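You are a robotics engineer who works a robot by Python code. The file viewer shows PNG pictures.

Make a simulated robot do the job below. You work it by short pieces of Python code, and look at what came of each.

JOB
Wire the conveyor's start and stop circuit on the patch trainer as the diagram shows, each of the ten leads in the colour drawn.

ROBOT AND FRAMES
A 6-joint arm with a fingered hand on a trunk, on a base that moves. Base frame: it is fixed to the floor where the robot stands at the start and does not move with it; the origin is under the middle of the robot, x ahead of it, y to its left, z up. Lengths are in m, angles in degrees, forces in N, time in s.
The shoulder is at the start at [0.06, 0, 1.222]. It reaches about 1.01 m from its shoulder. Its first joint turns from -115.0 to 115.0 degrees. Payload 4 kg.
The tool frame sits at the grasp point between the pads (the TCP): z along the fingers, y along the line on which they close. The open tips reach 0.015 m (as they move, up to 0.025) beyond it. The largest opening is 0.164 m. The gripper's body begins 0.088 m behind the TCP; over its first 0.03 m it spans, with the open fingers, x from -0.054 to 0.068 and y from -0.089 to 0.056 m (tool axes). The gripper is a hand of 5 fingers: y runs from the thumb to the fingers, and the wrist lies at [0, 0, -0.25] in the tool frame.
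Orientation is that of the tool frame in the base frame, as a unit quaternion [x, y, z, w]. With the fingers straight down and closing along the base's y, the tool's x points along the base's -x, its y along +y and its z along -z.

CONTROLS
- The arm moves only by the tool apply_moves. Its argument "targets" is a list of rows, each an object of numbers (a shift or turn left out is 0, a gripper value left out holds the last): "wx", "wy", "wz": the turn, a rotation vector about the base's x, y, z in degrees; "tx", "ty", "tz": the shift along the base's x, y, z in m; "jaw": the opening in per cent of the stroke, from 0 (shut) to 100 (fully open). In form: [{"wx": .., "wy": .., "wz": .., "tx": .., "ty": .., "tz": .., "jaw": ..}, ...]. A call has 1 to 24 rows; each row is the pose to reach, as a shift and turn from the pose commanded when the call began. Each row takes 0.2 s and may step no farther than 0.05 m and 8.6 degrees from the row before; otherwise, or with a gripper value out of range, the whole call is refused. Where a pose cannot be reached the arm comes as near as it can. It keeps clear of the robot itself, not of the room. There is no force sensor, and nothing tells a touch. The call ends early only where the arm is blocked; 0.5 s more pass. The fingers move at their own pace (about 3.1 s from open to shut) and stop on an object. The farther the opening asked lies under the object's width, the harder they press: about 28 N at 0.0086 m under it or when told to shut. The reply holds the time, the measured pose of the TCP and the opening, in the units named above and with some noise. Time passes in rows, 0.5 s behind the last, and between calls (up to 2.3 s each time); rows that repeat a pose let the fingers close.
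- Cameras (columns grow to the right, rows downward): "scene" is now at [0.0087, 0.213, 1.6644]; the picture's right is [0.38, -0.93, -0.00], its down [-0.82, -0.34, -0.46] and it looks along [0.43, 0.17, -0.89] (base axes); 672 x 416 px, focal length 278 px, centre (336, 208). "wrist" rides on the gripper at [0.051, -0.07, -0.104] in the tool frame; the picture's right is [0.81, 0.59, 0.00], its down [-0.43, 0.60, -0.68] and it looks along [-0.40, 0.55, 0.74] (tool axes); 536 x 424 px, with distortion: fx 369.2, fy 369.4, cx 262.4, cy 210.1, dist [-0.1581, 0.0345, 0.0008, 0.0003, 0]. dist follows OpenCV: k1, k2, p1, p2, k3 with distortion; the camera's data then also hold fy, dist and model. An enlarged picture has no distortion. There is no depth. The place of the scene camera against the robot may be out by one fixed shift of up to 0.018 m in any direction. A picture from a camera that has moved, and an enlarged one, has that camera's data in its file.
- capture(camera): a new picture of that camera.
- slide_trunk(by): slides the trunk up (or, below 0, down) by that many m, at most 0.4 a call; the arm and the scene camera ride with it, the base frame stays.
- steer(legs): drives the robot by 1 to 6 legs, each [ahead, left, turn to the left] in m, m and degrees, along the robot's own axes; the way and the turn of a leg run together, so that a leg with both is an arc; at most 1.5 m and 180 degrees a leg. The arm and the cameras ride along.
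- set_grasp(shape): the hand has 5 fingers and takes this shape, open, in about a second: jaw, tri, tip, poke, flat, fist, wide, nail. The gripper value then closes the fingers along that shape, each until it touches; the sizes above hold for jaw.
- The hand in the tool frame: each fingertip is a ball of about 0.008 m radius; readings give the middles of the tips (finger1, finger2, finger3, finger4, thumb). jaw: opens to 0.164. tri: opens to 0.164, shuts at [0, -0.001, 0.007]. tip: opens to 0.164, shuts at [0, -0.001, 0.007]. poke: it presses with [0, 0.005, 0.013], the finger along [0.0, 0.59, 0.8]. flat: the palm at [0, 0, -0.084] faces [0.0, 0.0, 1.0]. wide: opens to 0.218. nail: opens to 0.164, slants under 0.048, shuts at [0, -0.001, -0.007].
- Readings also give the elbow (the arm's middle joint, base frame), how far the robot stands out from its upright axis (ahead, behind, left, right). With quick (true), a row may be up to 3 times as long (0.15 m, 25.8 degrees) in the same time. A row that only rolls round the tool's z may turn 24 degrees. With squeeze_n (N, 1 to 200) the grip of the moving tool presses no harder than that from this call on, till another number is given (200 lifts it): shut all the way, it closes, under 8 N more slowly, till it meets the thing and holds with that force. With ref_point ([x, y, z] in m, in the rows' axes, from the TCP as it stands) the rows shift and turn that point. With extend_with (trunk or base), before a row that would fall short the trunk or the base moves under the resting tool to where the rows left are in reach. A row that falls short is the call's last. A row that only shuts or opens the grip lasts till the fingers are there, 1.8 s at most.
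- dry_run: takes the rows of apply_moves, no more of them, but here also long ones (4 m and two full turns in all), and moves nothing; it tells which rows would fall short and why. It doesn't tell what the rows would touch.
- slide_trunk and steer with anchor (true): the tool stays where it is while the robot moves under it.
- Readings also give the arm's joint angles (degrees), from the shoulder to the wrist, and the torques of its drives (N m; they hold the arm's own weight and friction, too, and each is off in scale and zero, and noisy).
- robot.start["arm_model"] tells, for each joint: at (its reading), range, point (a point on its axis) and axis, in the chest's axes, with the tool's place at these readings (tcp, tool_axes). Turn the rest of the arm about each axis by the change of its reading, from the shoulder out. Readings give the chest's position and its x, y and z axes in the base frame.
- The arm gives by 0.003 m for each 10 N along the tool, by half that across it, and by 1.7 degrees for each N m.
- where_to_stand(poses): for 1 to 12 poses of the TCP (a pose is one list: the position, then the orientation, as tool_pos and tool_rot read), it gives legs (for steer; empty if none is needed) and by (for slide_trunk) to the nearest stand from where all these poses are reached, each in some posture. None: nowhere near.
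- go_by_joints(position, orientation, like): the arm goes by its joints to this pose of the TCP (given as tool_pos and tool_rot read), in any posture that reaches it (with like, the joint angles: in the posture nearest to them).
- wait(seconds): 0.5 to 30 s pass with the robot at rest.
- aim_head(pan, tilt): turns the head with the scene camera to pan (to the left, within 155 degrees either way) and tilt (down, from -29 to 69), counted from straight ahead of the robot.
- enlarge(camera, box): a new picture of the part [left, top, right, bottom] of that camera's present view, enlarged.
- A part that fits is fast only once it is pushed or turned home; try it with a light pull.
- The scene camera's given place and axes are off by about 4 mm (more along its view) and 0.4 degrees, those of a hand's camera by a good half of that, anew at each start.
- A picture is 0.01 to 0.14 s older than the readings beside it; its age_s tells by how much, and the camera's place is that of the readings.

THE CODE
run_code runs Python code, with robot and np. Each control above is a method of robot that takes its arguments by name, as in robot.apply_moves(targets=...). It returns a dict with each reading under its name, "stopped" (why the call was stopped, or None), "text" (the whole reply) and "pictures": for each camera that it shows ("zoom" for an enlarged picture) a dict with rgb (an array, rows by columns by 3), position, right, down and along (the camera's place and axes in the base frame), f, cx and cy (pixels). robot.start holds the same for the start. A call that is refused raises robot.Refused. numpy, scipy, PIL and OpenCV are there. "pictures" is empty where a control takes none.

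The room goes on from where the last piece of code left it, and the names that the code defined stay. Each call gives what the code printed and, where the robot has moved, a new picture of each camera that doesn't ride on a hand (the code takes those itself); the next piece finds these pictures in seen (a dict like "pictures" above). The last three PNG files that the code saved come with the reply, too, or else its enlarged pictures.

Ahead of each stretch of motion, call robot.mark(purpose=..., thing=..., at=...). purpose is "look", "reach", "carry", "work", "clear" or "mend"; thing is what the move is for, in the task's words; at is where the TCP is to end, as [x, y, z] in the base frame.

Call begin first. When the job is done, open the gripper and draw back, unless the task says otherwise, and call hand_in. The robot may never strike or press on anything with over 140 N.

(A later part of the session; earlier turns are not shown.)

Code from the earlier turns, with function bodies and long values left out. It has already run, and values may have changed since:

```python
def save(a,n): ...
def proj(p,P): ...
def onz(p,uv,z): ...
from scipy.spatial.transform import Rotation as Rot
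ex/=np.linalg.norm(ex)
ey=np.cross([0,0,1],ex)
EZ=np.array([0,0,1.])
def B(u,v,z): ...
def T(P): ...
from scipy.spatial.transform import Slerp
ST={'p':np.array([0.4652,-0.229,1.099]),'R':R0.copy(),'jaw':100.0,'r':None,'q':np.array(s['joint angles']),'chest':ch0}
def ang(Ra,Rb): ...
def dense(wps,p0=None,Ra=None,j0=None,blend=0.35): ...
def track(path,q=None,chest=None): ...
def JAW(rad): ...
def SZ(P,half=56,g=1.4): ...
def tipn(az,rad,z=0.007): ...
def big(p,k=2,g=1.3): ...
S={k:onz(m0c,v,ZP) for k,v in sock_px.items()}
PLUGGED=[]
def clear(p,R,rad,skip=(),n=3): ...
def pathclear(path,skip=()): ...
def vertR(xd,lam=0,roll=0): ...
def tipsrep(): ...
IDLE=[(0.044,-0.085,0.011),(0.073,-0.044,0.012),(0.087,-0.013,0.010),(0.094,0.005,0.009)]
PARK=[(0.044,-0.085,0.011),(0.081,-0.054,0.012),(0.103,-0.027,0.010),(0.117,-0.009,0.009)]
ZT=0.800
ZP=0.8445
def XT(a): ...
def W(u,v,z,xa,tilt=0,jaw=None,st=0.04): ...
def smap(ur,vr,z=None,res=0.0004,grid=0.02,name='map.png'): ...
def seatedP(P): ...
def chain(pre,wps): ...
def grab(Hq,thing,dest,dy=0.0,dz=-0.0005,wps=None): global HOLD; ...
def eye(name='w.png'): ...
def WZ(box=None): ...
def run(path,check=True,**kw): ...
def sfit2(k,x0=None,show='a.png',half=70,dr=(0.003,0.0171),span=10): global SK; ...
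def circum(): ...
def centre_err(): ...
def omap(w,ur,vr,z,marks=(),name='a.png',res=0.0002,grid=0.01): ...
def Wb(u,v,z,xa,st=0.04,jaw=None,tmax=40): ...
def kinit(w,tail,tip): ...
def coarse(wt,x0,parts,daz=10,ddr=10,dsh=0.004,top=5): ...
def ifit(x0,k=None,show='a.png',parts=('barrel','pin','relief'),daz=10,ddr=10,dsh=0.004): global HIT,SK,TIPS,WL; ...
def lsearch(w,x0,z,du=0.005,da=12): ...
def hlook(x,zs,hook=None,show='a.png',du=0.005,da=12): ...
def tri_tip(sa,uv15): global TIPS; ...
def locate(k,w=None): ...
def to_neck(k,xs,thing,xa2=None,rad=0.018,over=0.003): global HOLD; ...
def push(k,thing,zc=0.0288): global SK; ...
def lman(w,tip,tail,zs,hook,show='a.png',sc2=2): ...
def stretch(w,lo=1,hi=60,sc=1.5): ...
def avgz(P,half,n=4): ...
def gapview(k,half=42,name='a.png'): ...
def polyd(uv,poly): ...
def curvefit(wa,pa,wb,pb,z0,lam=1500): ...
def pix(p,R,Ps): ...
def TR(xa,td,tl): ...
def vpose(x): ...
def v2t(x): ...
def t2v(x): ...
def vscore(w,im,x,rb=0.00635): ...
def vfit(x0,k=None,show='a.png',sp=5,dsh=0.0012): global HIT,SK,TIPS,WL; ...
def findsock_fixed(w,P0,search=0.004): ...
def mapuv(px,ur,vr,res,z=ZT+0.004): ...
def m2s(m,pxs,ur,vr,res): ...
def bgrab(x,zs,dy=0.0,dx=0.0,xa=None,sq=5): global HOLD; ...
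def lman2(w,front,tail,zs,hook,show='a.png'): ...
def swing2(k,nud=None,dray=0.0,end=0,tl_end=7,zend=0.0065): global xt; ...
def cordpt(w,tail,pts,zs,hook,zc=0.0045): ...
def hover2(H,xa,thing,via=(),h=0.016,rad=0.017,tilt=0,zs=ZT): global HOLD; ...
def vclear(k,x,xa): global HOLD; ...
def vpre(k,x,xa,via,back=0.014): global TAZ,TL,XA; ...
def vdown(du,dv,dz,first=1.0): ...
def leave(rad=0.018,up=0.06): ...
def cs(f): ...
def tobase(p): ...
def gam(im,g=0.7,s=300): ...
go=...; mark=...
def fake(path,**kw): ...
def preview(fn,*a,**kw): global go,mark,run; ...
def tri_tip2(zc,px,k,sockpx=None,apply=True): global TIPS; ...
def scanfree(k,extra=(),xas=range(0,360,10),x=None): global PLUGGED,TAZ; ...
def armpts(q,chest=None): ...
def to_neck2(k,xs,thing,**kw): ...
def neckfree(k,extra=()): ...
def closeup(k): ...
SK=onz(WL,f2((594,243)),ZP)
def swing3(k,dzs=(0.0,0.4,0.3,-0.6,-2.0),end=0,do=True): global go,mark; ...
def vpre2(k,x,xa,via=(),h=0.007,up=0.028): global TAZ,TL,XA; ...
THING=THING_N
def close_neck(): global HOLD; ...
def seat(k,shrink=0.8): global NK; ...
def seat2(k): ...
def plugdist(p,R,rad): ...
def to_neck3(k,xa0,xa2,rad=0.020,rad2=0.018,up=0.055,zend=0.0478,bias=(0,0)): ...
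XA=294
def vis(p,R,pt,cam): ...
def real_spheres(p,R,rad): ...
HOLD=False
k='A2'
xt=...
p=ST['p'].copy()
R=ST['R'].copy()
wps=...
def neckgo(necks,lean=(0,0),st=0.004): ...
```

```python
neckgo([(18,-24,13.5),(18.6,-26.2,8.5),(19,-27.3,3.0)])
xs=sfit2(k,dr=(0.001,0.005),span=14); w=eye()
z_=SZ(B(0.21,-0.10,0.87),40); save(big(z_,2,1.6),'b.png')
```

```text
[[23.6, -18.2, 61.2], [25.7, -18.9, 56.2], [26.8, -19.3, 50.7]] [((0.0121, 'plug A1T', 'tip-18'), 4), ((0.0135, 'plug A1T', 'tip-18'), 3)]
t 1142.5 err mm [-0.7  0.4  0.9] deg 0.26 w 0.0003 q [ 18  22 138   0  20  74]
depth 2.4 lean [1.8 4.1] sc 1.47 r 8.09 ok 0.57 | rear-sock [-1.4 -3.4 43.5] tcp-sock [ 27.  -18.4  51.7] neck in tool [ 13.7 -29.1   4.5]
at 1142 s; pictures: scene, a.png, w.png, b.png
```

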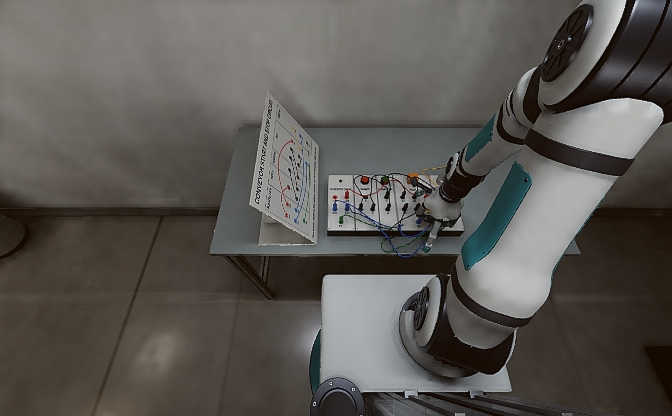

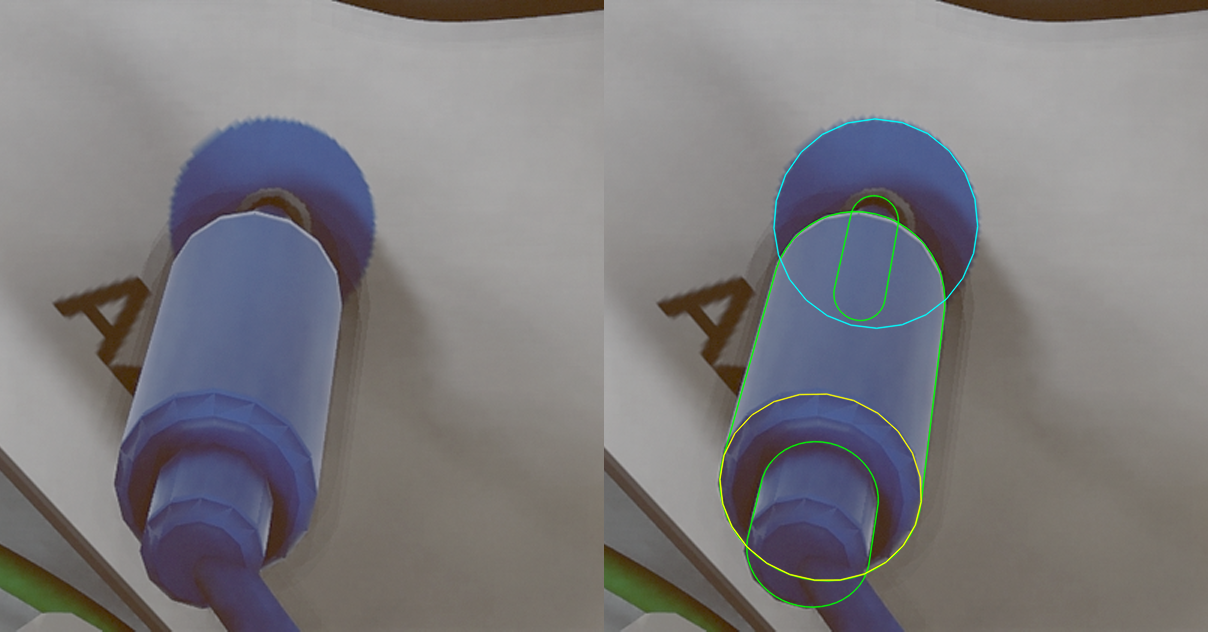

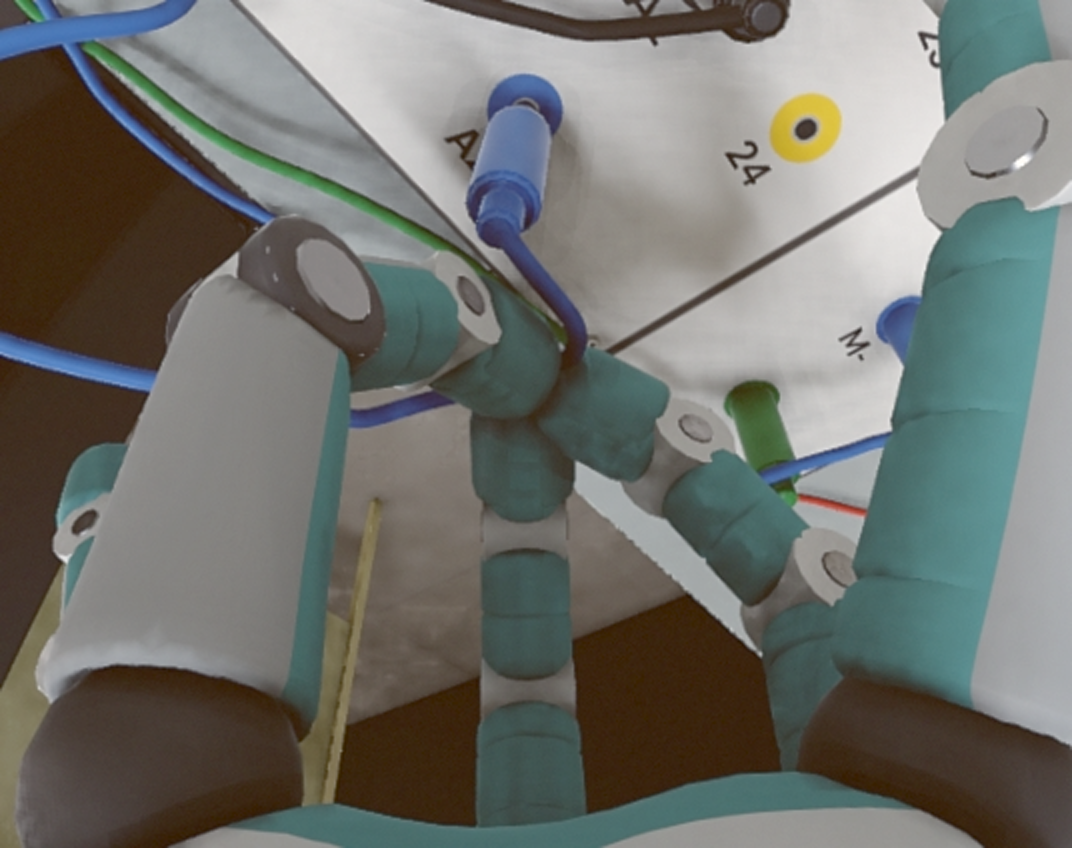

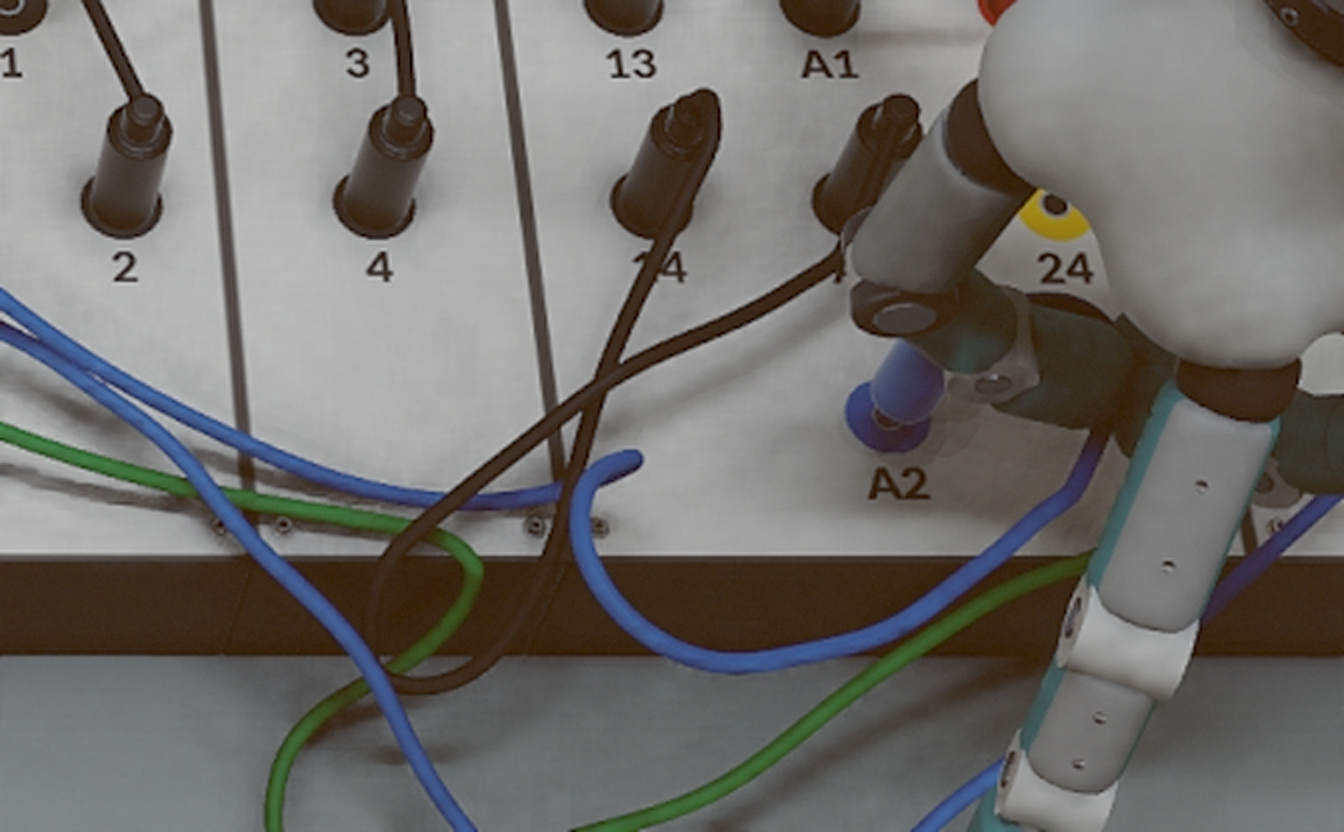

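```python
import inspect
print(k,XA,HOLD,THING)
xs=sfit2(k,dr=(0.001,0.006),span=14); w=eye()
```

```text
A2 88 True blue lead (0 V to A2)
depth 2.7 lean [1.6 4.3] sc 1.47 r 8.09 ok 0.57 | rear-sock [-1.3 -3.5 43.1] tcp-sock [ 27.  -18.5  51.7] neck in tool [ 13.6 -29.    4.9]
at 1142 s; pictures: a.png, w.png
```

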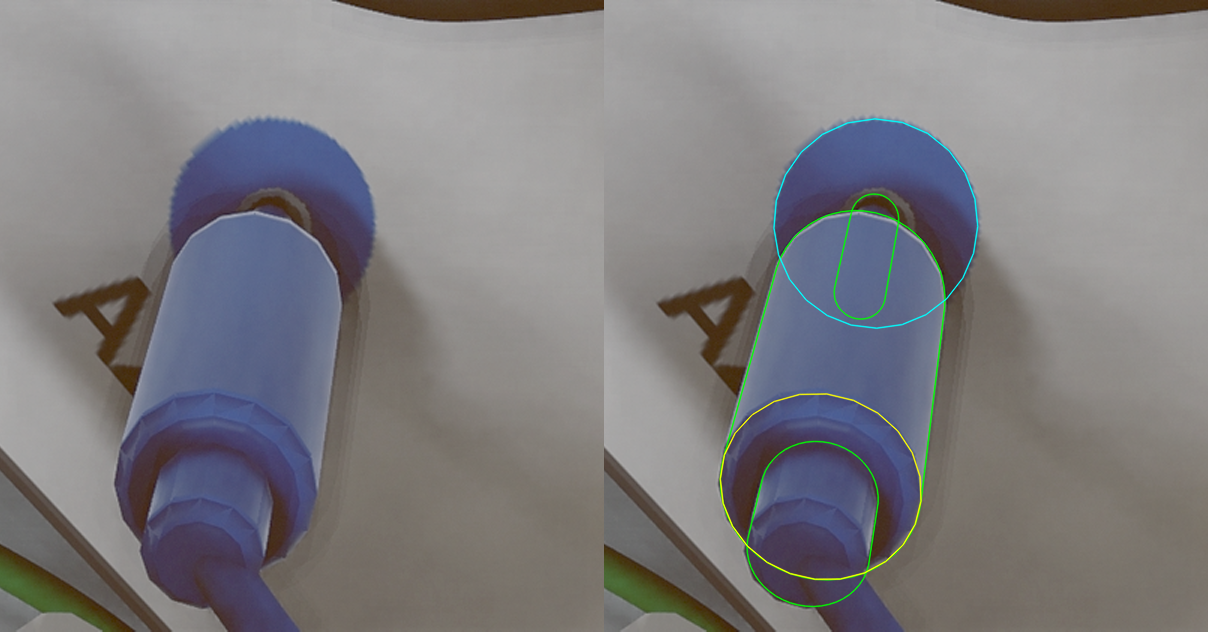

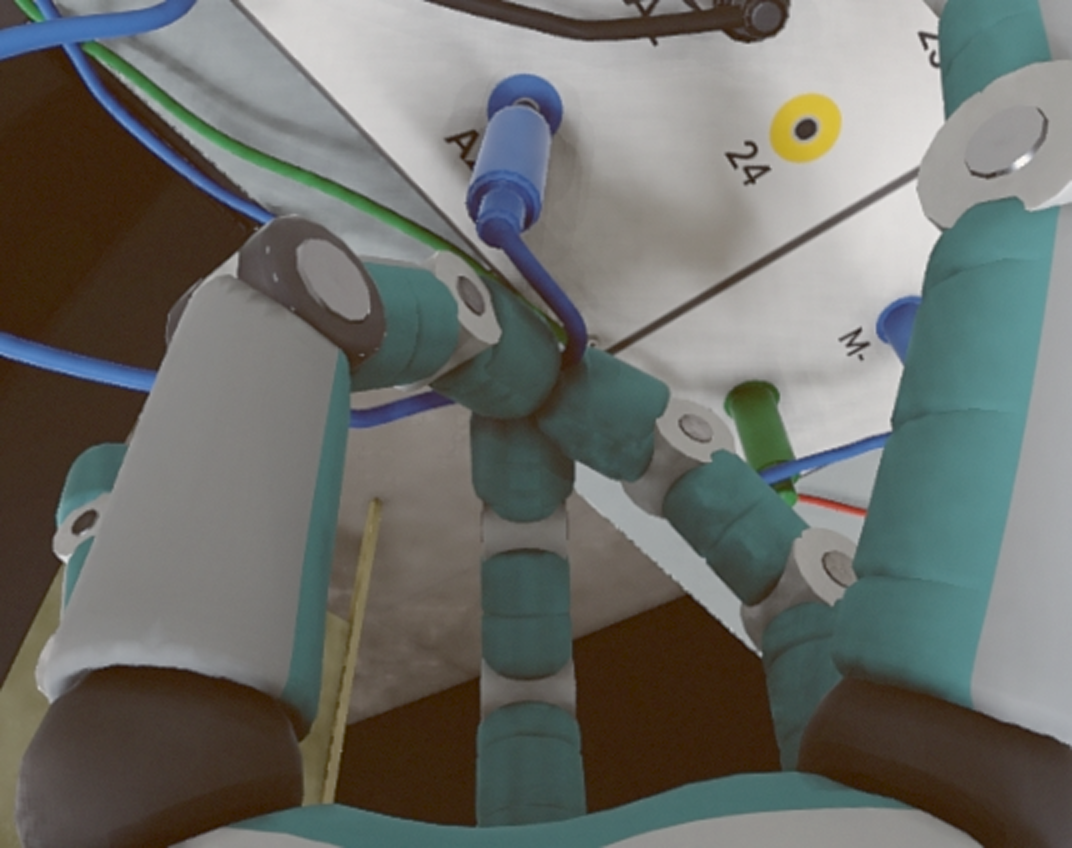

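```python
m=smap((0.10,0.42),(-0.19,0.03),z=ZP+0.03,res=0.0003)
tipsrep()
HOLD=False
for xa2 in (110,115,120):
    pth=to_neck3(k,88,xa2,rad=0.020,rad2=0.020)
HOLD=True
```

```text
tips r [98.1  7.8  8.1 98.4  8.1] az [ -18.3   55.5  137.  -162.3  -92.1] z [ 2.8 -2.9 -2.7  2.3 -5.3] tcp [ 0.283  -0.1061  0.8962] tq [-1.04, -19.45, -0.32, -4.18]
[[27.7, -18.9, 50.7], [25.3, -17.2, 54.1], [17.1, -11.6, 54.1], [8.9, -6.0, 50.9], [0.7, -0.4, 46.9]] [((0.0129, 'plug A1T', 'tip-18'), 0), ((0.016, 'plug 13', 'tip-18'), 3)]
[[27.7, -18.9, 50.7], [25.3, -17.2, 54.1], [17.1, -11.6, 54.1], [8.9, -6.0, 50.9], [0.7, -0.4, 46.9]] [((0.0129, 'plug A1T', 'tip-18'), 0), ((0.0132, 'plug 3', 'tip-18'), 4)]
[[27.7, -18.9, 50.7], [25.3, -17.2, 54.1], [17.1, -11.6, 54.1], [8.9, -6.0, 50.9], [0.7, -0.4, 46.9]] [((0.0129, 'plug A1T', 'tip-18'), 0), ((0.0139, 'plug 3', 'tip-18'), 4)]
at 1142 s; pictures: map.png
```

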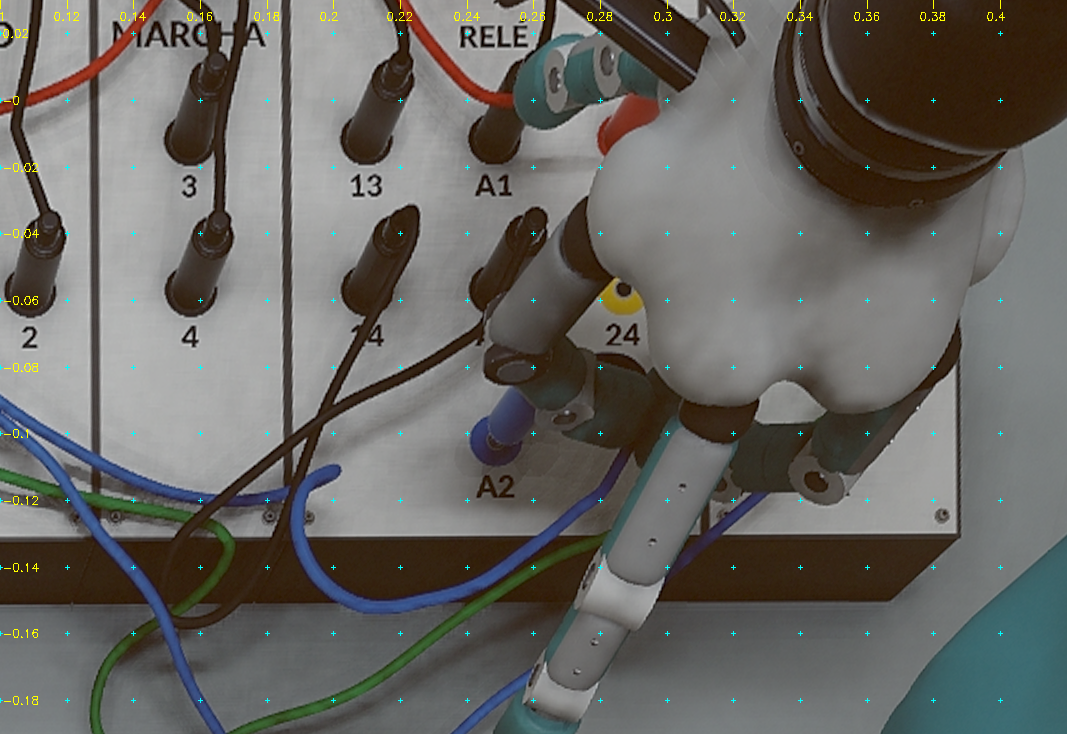

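```python
def tipgap(path,xs,cord):
    """least gaps (mm) of the three tips to the standing plug and to the cord polyline (socket frame, mm)"""
    c,d=seatedP(SK)(xs); A=np.array([T(c+t*d)-T(SK) for t in np.linspace(-0.0153,0.012,10)])*1000; N=np.array([T(c+t*d)-T(SK) for t in np.linspace(-0.0225,-0.0153,4)])*1000
    C=np.concatenate([np.linspace(a,b,8) for a,b in zip(cord[:-1],cord[1:])]); out=[]
    for p,R,j in path:
        rad=(j/100*0.164+0.016)/2; zt=min(0.007,-0.006+0.013*(rad-0.008)/0.016); row=[]
        for az in(270,54,126):
            t=(T(p+R@tipn(az,rad,zt))-T(SK))*1000
            h=np.hypot(*(A[:,:2]-t[:2]).T); g=np.min(np.hypot(np.maximum(h-6.35,0),A[:,2]-t[2]))-8
            h=np.hypot(*(N[:,:2]-t[:2]).T); g=min(g,np.min(np.hypot(np.maximum(h-3.8,0),N[:,2]-t[2]))-8)
            row+=[round(g,1),round(np.linalg.norm(C-t,axis=1).min()-9.8,1)]
        out.append(row)
    return np.array(out)
def to_neck4(xa0,xa2,r1=0.014,rad=0.0225,rad2=0.021,up=0.056,zend=0.0478,bias=(0,0),lag=0.2):
    p0=ST['p'].copy(); R0=ST['R'].copy(); off=p0-ST['pm']; pe=SK+off+zend*EZ+0.001*(bias[0]*ex+bias[1]*ey); zt=max(p0[2],SK[2]+up+off[2])
    sl=Slerp([0,1],Rot.from_matrix([R0,vertR(XT(xa2))])); n=max(5,int(np.ceil(ang(R0,vertR(XT(xa2)))/8.2)))
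    out=[(p0,R0,JAW(r1))]
    for i in range(1,n+1):
        f=i/n; g=max(0,(f-lag)/(1-lag)); q_=p0+(pe-p0)*g; q_[2]=min(zt,p0[2]+0.003*i) if f<0.6 else zt+(pe[2]-zt)*((f-0.55)/0.45)
        out.append((q_,sl(f).as_matrix(),JAW(min(rad,r1+0.004*i) if f<0.9 else rad2)))
    print([np.round((T(e[0])-T(SK))*1000,1).tolist() for e in out],pathclear(out,skip=('bench',)),track(out)[1:])
    return out
print(PARK,IDLE)
cord=np.array([[-1.5,-4,51],[21,-10,54],[27,-18.4,52],[15,-42,45]],float)
HOLD=False
for xa2,lag in((150,0.2),(155,0.2),(155,0.3),(120,0.3)):
    pth=to_neck4(88,xa2,bias=(-0.5,-3),lag=lag); print(xa2,lag); print(tipgap(pth,xs,cord))
neckfree(k)
HOLD=True
```

```text
[(0.044, -0.085, 0.011), (0.081, -0.054, 0.012), (0.103, -0.027, 0.01), (0.117, -0.009, 0.009)] [(0.044, -0.085, 0.011), (0.073, -0.044, 0.012), (0.087, -0.013, 0.01), (0.094, 0.005, 0.009)]
[[27.7, -18.9, 50.7], [27.7, -18.9, 53.7], [26.0, -17.9, 55.1], [21.7, -15.5, 55.1], [17.4, -13.1, 55.1], [13.1, -10.6, 53.7], [8.8, -8.2, 51.4], [4.5, -5.8, 49.1], [0.2, -3.4, 46.9]] [((0.0119, 'plug A1B', 'f54'), 8), ((0.0129, 'plug A1T', 'tip-18'), 0)] (np.float64(7.73848809466125), np.float64(9.267668259001312))
150 0.2
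[[ 9.2  0.4 28.1  4.6 33.3  4.8]
 [ 8.4  3.6 29.2  8.4 37.3  9. ]
 [ 7.5  7.2 27.9 11.3 38.9 11.2]
 [ 7.2  8.8 22.1  9.4 34.3  7.1]
 [ 7.5  9.8 16.7  9.1 29.   3.5]
 [ 7.4 10.8 11.7 10.7 23.6  2.7]
 [ 7.2 11.7  8.1 12.2 18.2  3.9]
 [ 7.3 12.6  6.8 13.2 13.4  6. ]
 [ 5.9 11.7  6.5 13.4  8.1  8.1]]
[[27.7, -18.9, 50.7], [27.7, -18.9, 53.7], [26.9, -18.4, 55.1], [23.1, -16.3, 55.1], [19.3, -14.1, 55.1], [15.5, -12.0, 55.1], [11.7, -9.8, 52.9], [7.9, -7.7, 50.9], [4.0, -5.5, 48.9], [0.2, -3.4, 46.9]] [((0.0129, 'plug A1B', 'f54'), 9), ((0.0129, 'plug A1T', 'tip-18'), 0)] (np.float64(7.433175644647264), np.float64(9.261920128097756))
155 0.2
[[ 9.2  0.4 28.1  4.6 33.3  4.8]
 [ 8.3  3.5 29.3  8.4 37.3  9. ]
 [ 8.1  7.2 29.  11.8 40.  12.3]
 [ 7.8  9.  23.6 10.  35.9  8.6]
 [ 8.  10.1 18.4  8.9 31.2  5.1]
 [ 8.4 10.9 13.8  9.8 26.5  3.1]
 [ 8.1 11.9  9.6 11.2 21.5  3.7]
 [ 7.9 12.5  6.9 12.2 16.8  4.9]
 [ 7.8 13.2  6.4 12.9 12.7  7.4]
 [ 6.  11.8  6.4 13.2  8.   9.2]]
[[27.7, -18.9, 50.7], [27.7, -18.9, 53.7], [27.7, -18.9, 55.1], [26.4, -18.1, 55.1], [22.0, -15.7, 55.1], [17.7, -13.2, 55.1], [13.3, -10.8, 52.9], [9.0, -8.3, 50.9], [4.6, -5.9, 48.9], [0.2, -3.4, 46.9]] [((0.0129, 'plug A1B', 'f54'), 9), ((0.0129, 'plug A1T', 'tip-18'), 0)] (np.float64(7.434442549536868), np.float64(9.231893850132764))
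155 0.3
[[ 9.2  0.4 28.1  4.6 33.3  4.8]
 [ 8.3  3.5 29.3  8.4 37.3  9. ]
 [ 8.7  6.4 29.7 12.1 40.9 13.1]
 [10.2  6.2 26.6 11.4 39.6 12.2]
 [ 9.7  9.  20.6  9.  34.3  7.7]
 [ 9.5 11.5 15.2  9.3 28.9  4.5]
 [ 8.8 12.3 10.2 10.8 23.2  4.3]
 [ 8.3 12.9  7.  11.9 17.8  5.1]
 [ 7.9 13.3  6.2 12.8 13.1  7.3]
 [ 6.  11.8  6.4 13.2  8.   9.2]]
[[27.7, -18.9, 50.7], [27.7, -18.9, 53.7], [23.8, -16.6, 55.1], [15.9, -12.2, 54.1], [8.1, -7.8, 50.5], [0.2, -3.4, 46.9]] [((0.0129, 'plug A1T', 'tip-18'), 0), ((0.0156, 'plug 3', 'tip-18'), 5)] (np.float64(6.389527550833691), np.float64(9.267668259001312))
120 0.3
[[ 9.2  0.4 28.1  4.6 33.3  4.8]
 [ 8.   3.2 29.5  8.5 37.3  9. ]
 [ 5.1  5.7 26.5 10.5 36.5  8.7]
 [ 3.   5.9 18.3  9.  27.8  1.1]
 [ 3.2  8.2 11.4 12.3 18.4 -0.1]
 [ 5.3 11.3  7.3 13.8  8.2  2.5]]
neck A2 () [(15, 5.8), (20, 12.5), (25, 11.6), (30, 14.9), (35, 17.6), (40, 10.2), (45, 4.9), (50, 3.3), (55, 6.4), (60, 12.5), (65, 12.4), (70, 9.3), (75, 9.5), (80, 12.8), (85, 11.8), (90, 5.8), (95, 3.2), (100, 5.3), (105, 10.9), (110, 11.2), (115, 5.5), (120, 5.5), (125, 11.0), (130, 4.2), (145, 7.5), (150, 7.8), (155, 8.5), (160, 9.8), (165, 11.5), (170, 13.3), (175, 15.1), (180, 16.7), (185, 15.3), (190, 7.9), (205, 5.9), (210, 7.8), (215, 3.2), (230, 4.0), (235, 10.8), (240, 11.5), (245, 13.9), (250, 16.3), (255, 11.6), (260, 5.7), (265, 3.3), (270, 5.5), (275, 11.1), (280, 13.4), (285, 9.7), (290, 9.2), (295, 11.9), (300, 13.2), (305, 6.8), (310, 3.4), (315, 4.6), (320, 9.6), (325, 12.7), (330, 6.3), (335, 5.0)]
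at 1142 s; pictures: none, as the robot has not moved
```

```python
HOLD=False
pth=to_neck4(88,155,bias=(-0.5,-3),lag=0.3)
mark('reach',THING,pth[-1][0]); run(pth); XA=155
xs=sfit2(k,dr=(0.001,0.006),span=14); w=eye()
```

```text
[[27.7, -18.9, 50.7], [27.7, -18.9, 53.7], [27.7, -18.9, 55.1], [26.4, -18.1, 55.1], [22.0, -15.7, 55.1], [17.7, -13.2, 55.1], [13.3, -10.8, 52.9], [9.0, -8.3, 50.9], [4.6, -5.9, 48.9], [0.2, -3.4, 46.9]] [((0.0129, 'plug A1B', 'f54'), 9), ((0.0129, 'plug A1T', 'tip-18'), 0)] (np.float64(7.434442549536868), np.float64(9.231893850132764))
t 1145.6 err mm [-0.6 -0.3  1.3] deg 0.20 w 0.0266 q [ 13  23 137   0  20  12]
depth 2.4 lean [2.6 5.9] sc 1.40 r 8.06 ok 0.69 | rear-sock [-2.1 -4.8 43.3] tcp-sock [-0.5 -4.2 48.2] neck in tool [ 1.2 -1.7  1.2]
at 1146 s; pictures: scene, a.png, w.png
```

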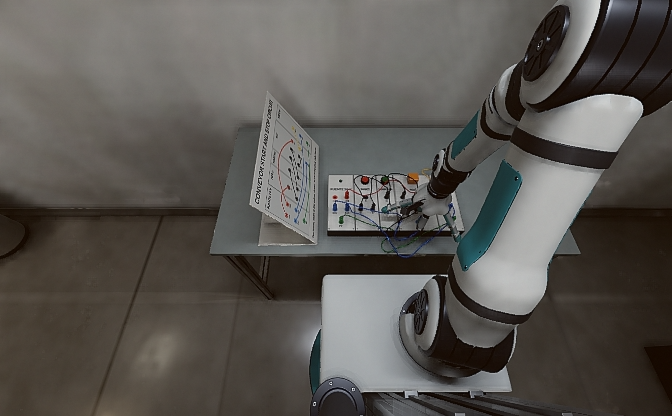

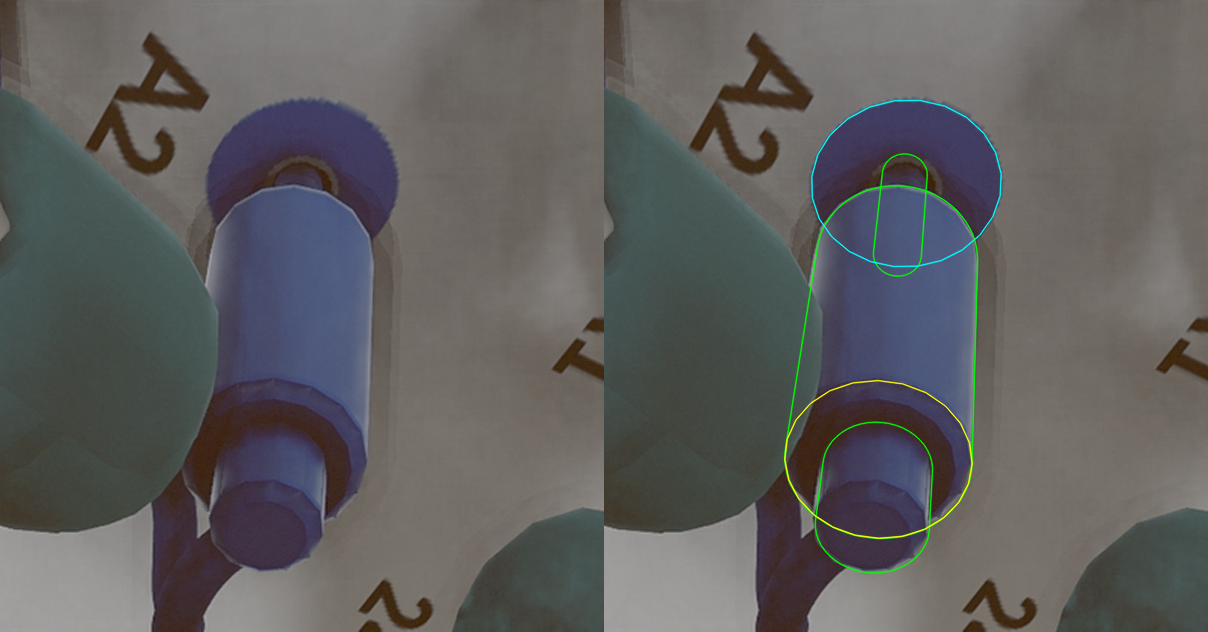

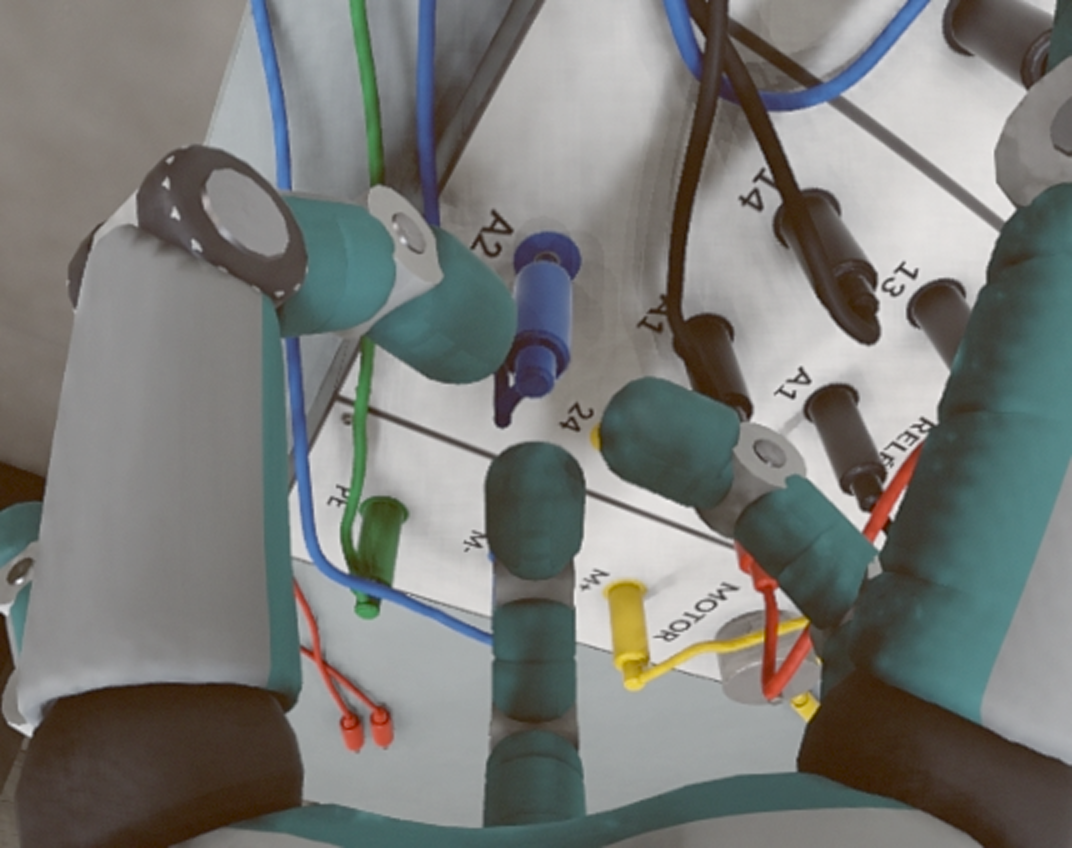

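```python
ok=seat(k,shrink=0.9); w=eye()
```

```text
t 1146.6 err mm [ 0.4 -0.1  0.1] deg 0.29 w 0.002 q [ 13  24 137   0  19  12]
cup [ 0.9 -0.2] r 10.1 z -6.1 off socket [-2.3 -4.6] height 45.1
cup [ 0.9 -0.2] r 10.1 z -6.1 off socket [-2.5 -5.2] height 45.1
t 1148.3 err mm [0.8 0.2 3.4] deg 0.47 w 0.002 q [ 13  27 135   0  18  12]
cup [ 1.6 -0.1] r 8.9 z -7.3 off socket [-0.1  0.7] height 32.2
[-1.8 -0.4  0. ] 0.00793186885525417 0.6805555555555556
at 1148 s; pictures: scene, a.png, w.png
```

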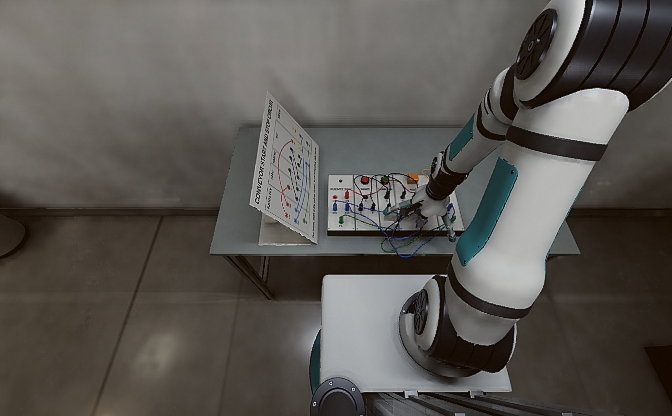

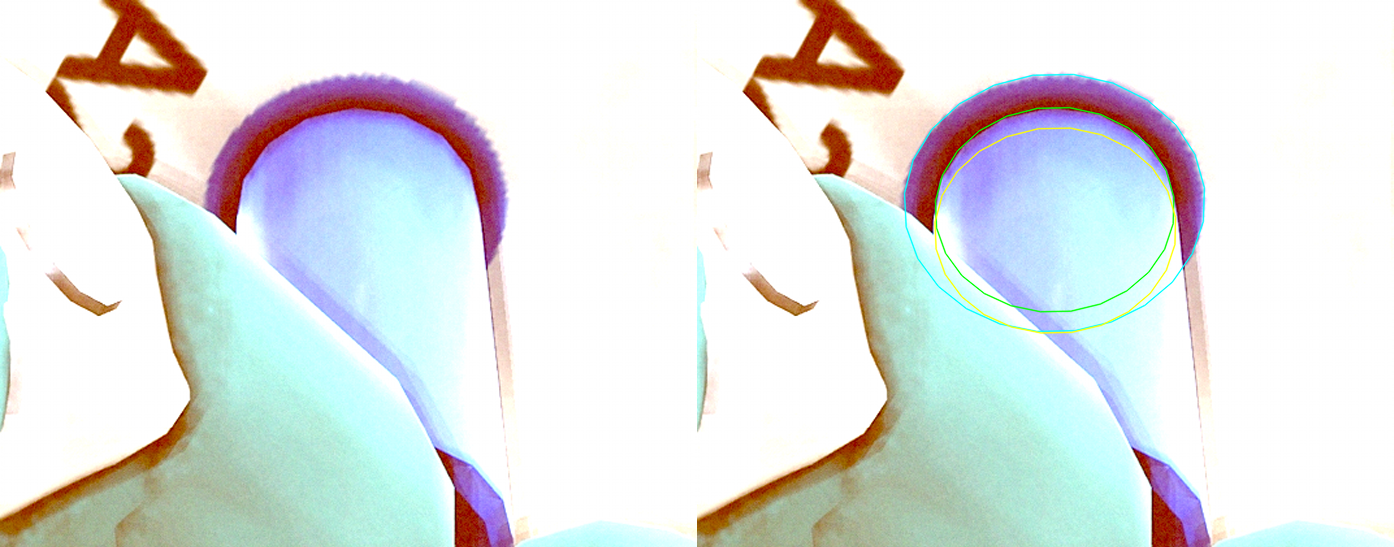

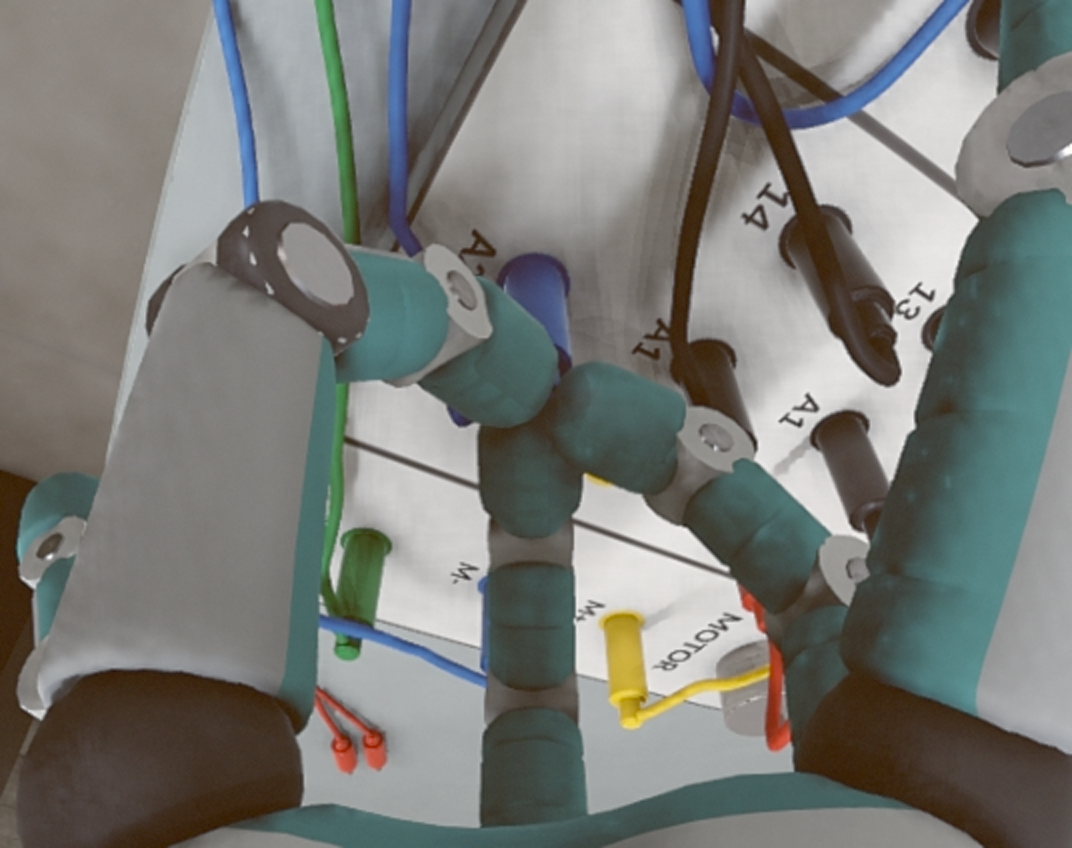

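```python
PLUGGED.append(k)
m=smap((0.22,0.68),(-0.05,0.33),res=0.0004)
```

```text
at 1148 s; pictures: map.png
```

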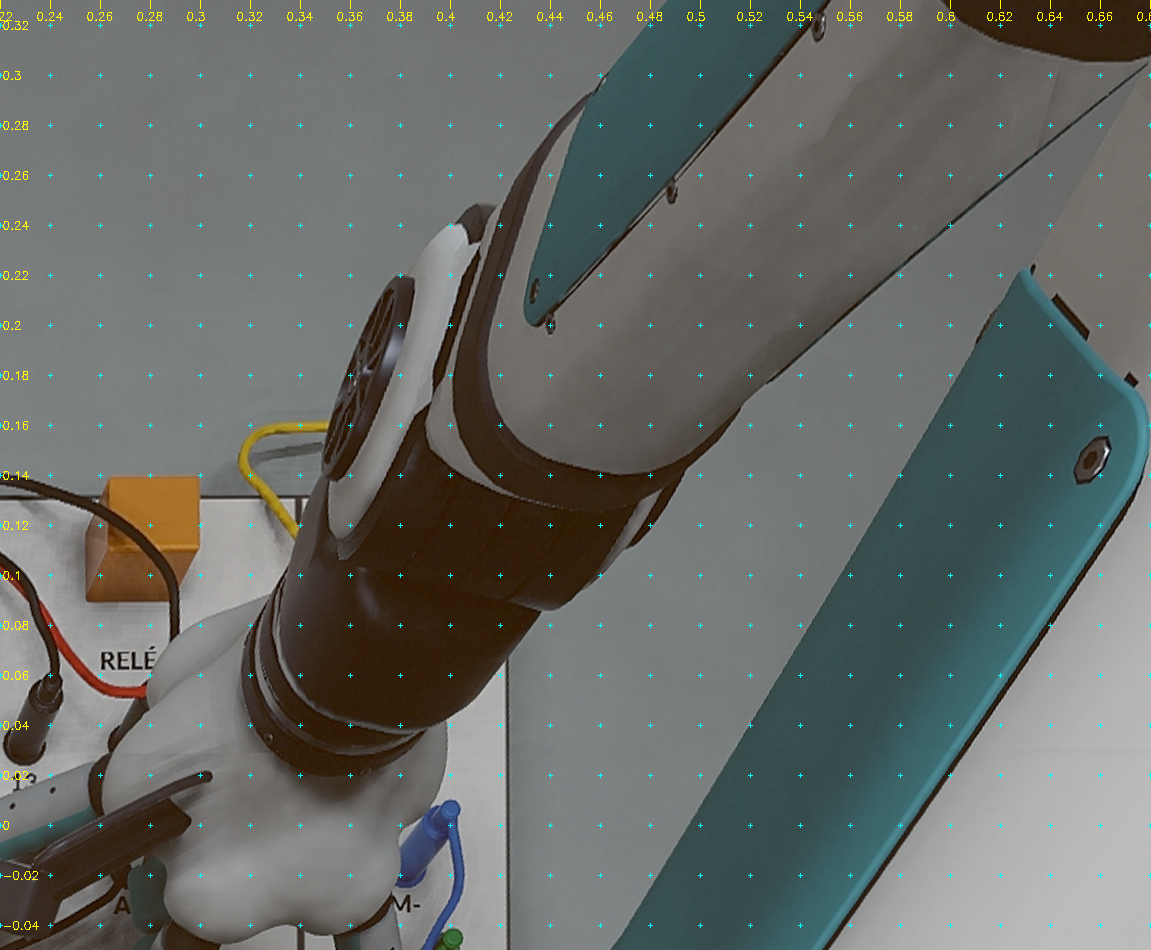

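```python
HOLD=False
pre=leave()
THING2='yellow lead (24 to M+)'
wps=[W(0.30,0.0,0.99,115,jaw=JAW(0.017)),W(0.40,0.14,0.97,50),W(0.428,0.184,0.90,24),W(0.428,0.184,0.835,22,st=0.02)]
path=chain(pre,wps); print(len(pre),len(path),track(path)[1:],pathclear(path[len(pre):]),pathclear(path[:len(pre)],skip=('plug A2',)))
print(clear(B(0.428,0.184,0.803),vertR(XT(22)),0.017,skip=('bench',)))
```

```text
6 27 (np.float64(7.185915885460304), np.float64(10.903340807290988)) [((0.02, 'bench', 'tip54'), 20), ((0.0391, 'bench', 'tip54'), 19)] [((0.0028, 'plug A1B', 'f54'), 0), ((0.0044, 'plug A1B', 'f54'), 1)]
[(0.0173, 'box', 'f126'), (0.0422, 'motor', 'f126'), (0.0582, 'shaft', 'f126')]
at 1148 s; pictures: none, as the robot has not moved
```

```python
mark('clear',THING,pre[-1][0]); run(path[:len(pre)])
THING=THING2; mark('reach',THING,B(0.428,0.184,0.803)); run(path[len(pre):])
w=WZ(); save(big(w,2,1.6),'w.png'); omap(w,(0.36,0.52),(0.12,0.28),ZT+0.005)
```

```text
t 1150.1 err mm [-1.4 -0.7  0.8] deg 0.29 w 0.0198 q [ 13  15 137   0  28  12]
t 1154.8 err mm [2.2 0.1 0.2] deg 0.48 w 0.0182 q [ 22  64  67   0  49 136]
at 1155 s; pictures: scene, w.png, a.png
```

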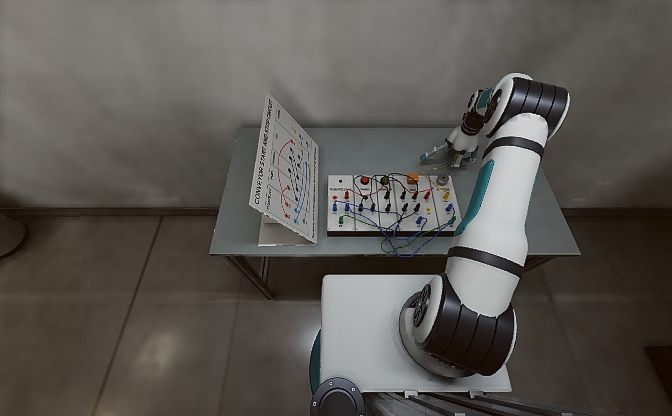

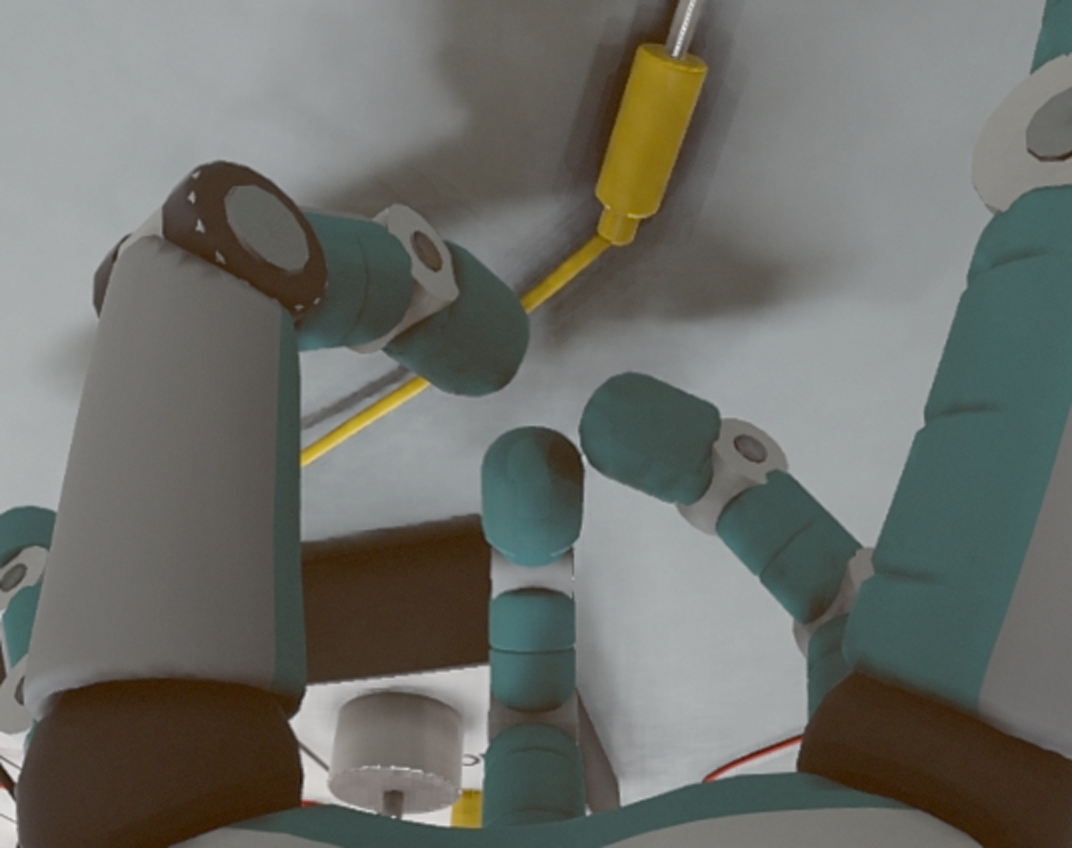

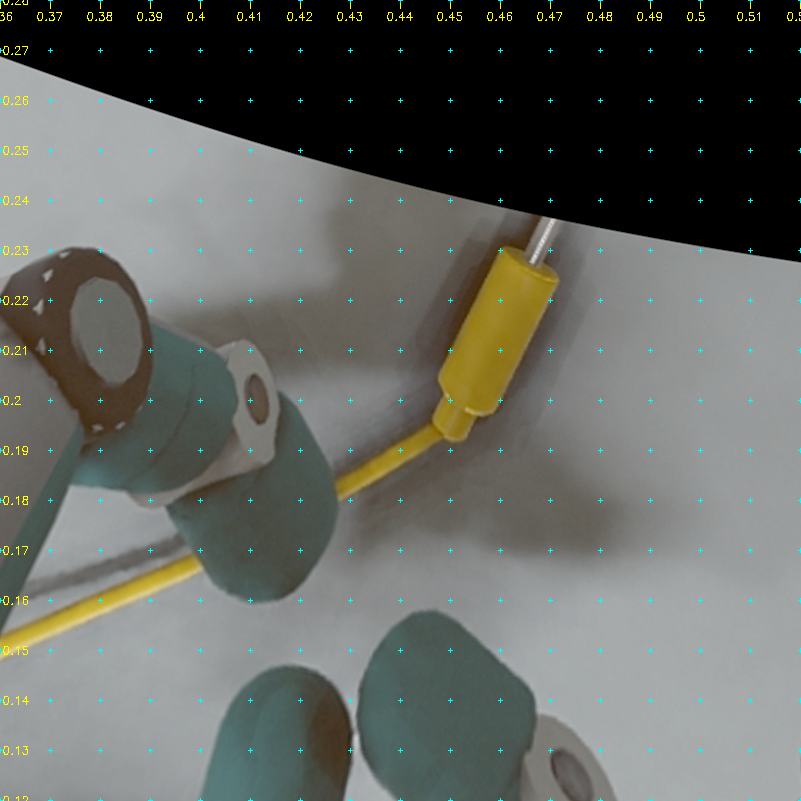

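```python
H,a=cordpt(w,(615,238),[(570,272),(530,303),(420,385)],ZT,0.0355,zc=0.005)
s=SZ(B(0.41,0.18,0.805),half=40); save(big(s,1.6,1.6),'b.png')
s2=SZ(B(0.27,-0.05,0.86),half=56); save(big(s2,1.6,1.5),'a.png')
```

```text
hook [0.4256 0.1806 0.803 ] cord dir 28 s [ 8. 20. 32. 67.] in tool [-5.7  1.4 32.2]
at 1155 s; pictures: b.png, a.png
```

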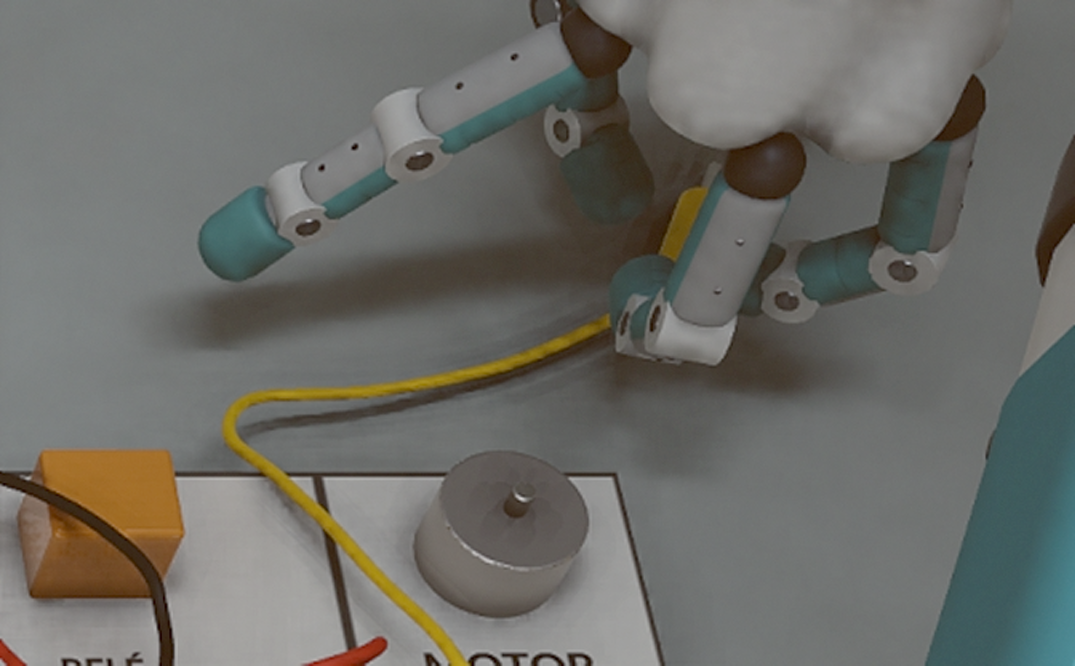

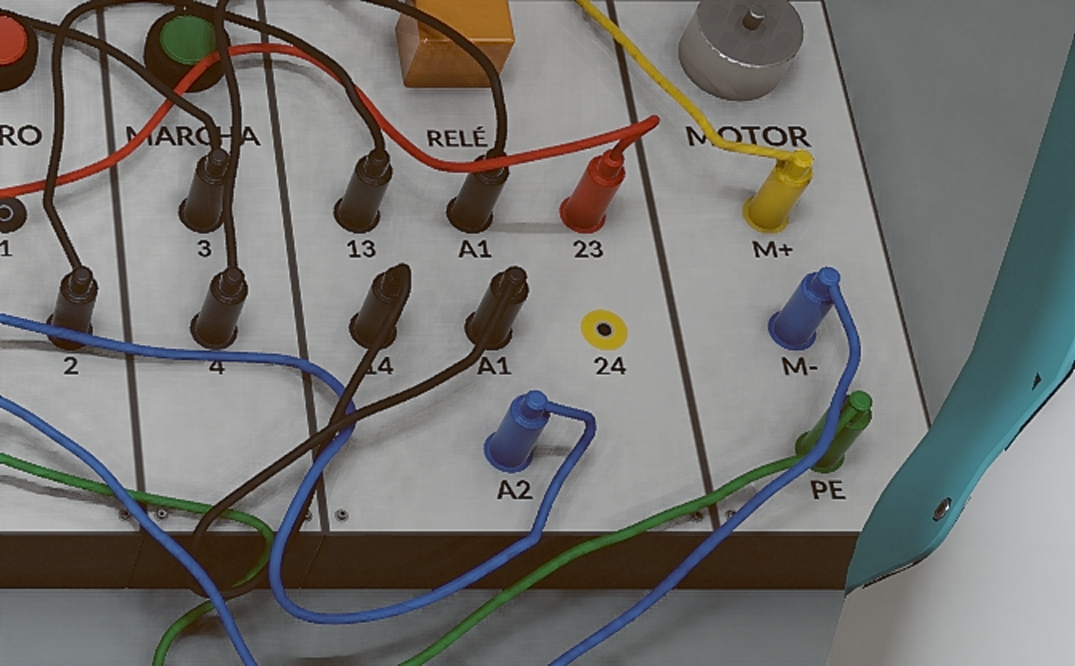

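```python
poly=np.array([(615,238),(570,272),(530,303),(420,385),(360,425),(305,462)],float); poly=np.concatenate([np.linspace(a_,b_,40) for a_,b_ in zip(poly[:-1],poly[1:])])
for px in [(603,322),(550,346),(500,366),(450,378),(400,387)]:
    uv=(np.array(px)+0.5)/1.6-0.5; best=None
    for z in np.arange(0.798,0.83,0.0003):
        P=onz(s,uv,z); q=(proj(w,P)+0.5)*2-0.5; d=np.linalg.norm(poly-q,axis=1).min()
        if best is None or d<best[0]: best=(d,z,P)
    print(px,round(best[0],1),np.round(T(best[2]),4))
```

```text
(603, 322) 0.6 [0.4285 0.1831 0.8064]
(550, 346) 0.5 [0.4118 0.1744 0.8064]
(500, 366) 0.4 [0.396  0.1667 0.807 ]
(450, 378) 0.1 [0.3801 0.1607 0.8091]
(400, 387) 0.6 [0.3643 0.1554 0.8118]
at 1155 s; pictures: none, as the robot has not moved
```

```python
H,a=cordpt(w,(615,238),[(570,272),(530,303),(420,385)],ZT,0.0350,zc=0.0064); H[2]=ZT+0.0036
k='24'
grab(H,THING,S[k]+0.06*EZ,wps=[W(0.415,0.178,0.90,42,st=0.025)])
w=eye(); tipsrep()
```

```text
hook [0.4256 0.1815 0.803 ] cord dir 28 s [ 8. 20. 31. 65.] in tool [-5.4  0.7 32.2]
t 1157.4 err mm [0.5 0.5 1.3] deg 0.45 w 0.0 q [ 22  67  66   0  47 137]
tips r [119.3   6.7   7.4 117.9   8.4] az [ -18.2   46.8  132.8 -162.   -90. ] z [-10.7  -2.6  -2.5 -11.1  -3.7] tcp [0.4239 0.1818 0.8044] tq [-0.89, -37.93, -0.29, -8.21]
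t 1159.5 err mm [-0.4  0.9 -0.1] deg 0.16 w 0.0 q [ 21  55  73   0  52 117]
tips r [97.7  6.7  7.  98.3  8.4] az [ -17.9   46.8  139.7 -162.3  -90. ] z [ 2.5 -2.6 -3.8  3.3 -3.7] tcp [0.4146 0.1789 0.8999] tq [-0.47, -37.97, -0.28, -9.53]
at 1161 s; pictures: scene, w.png
```

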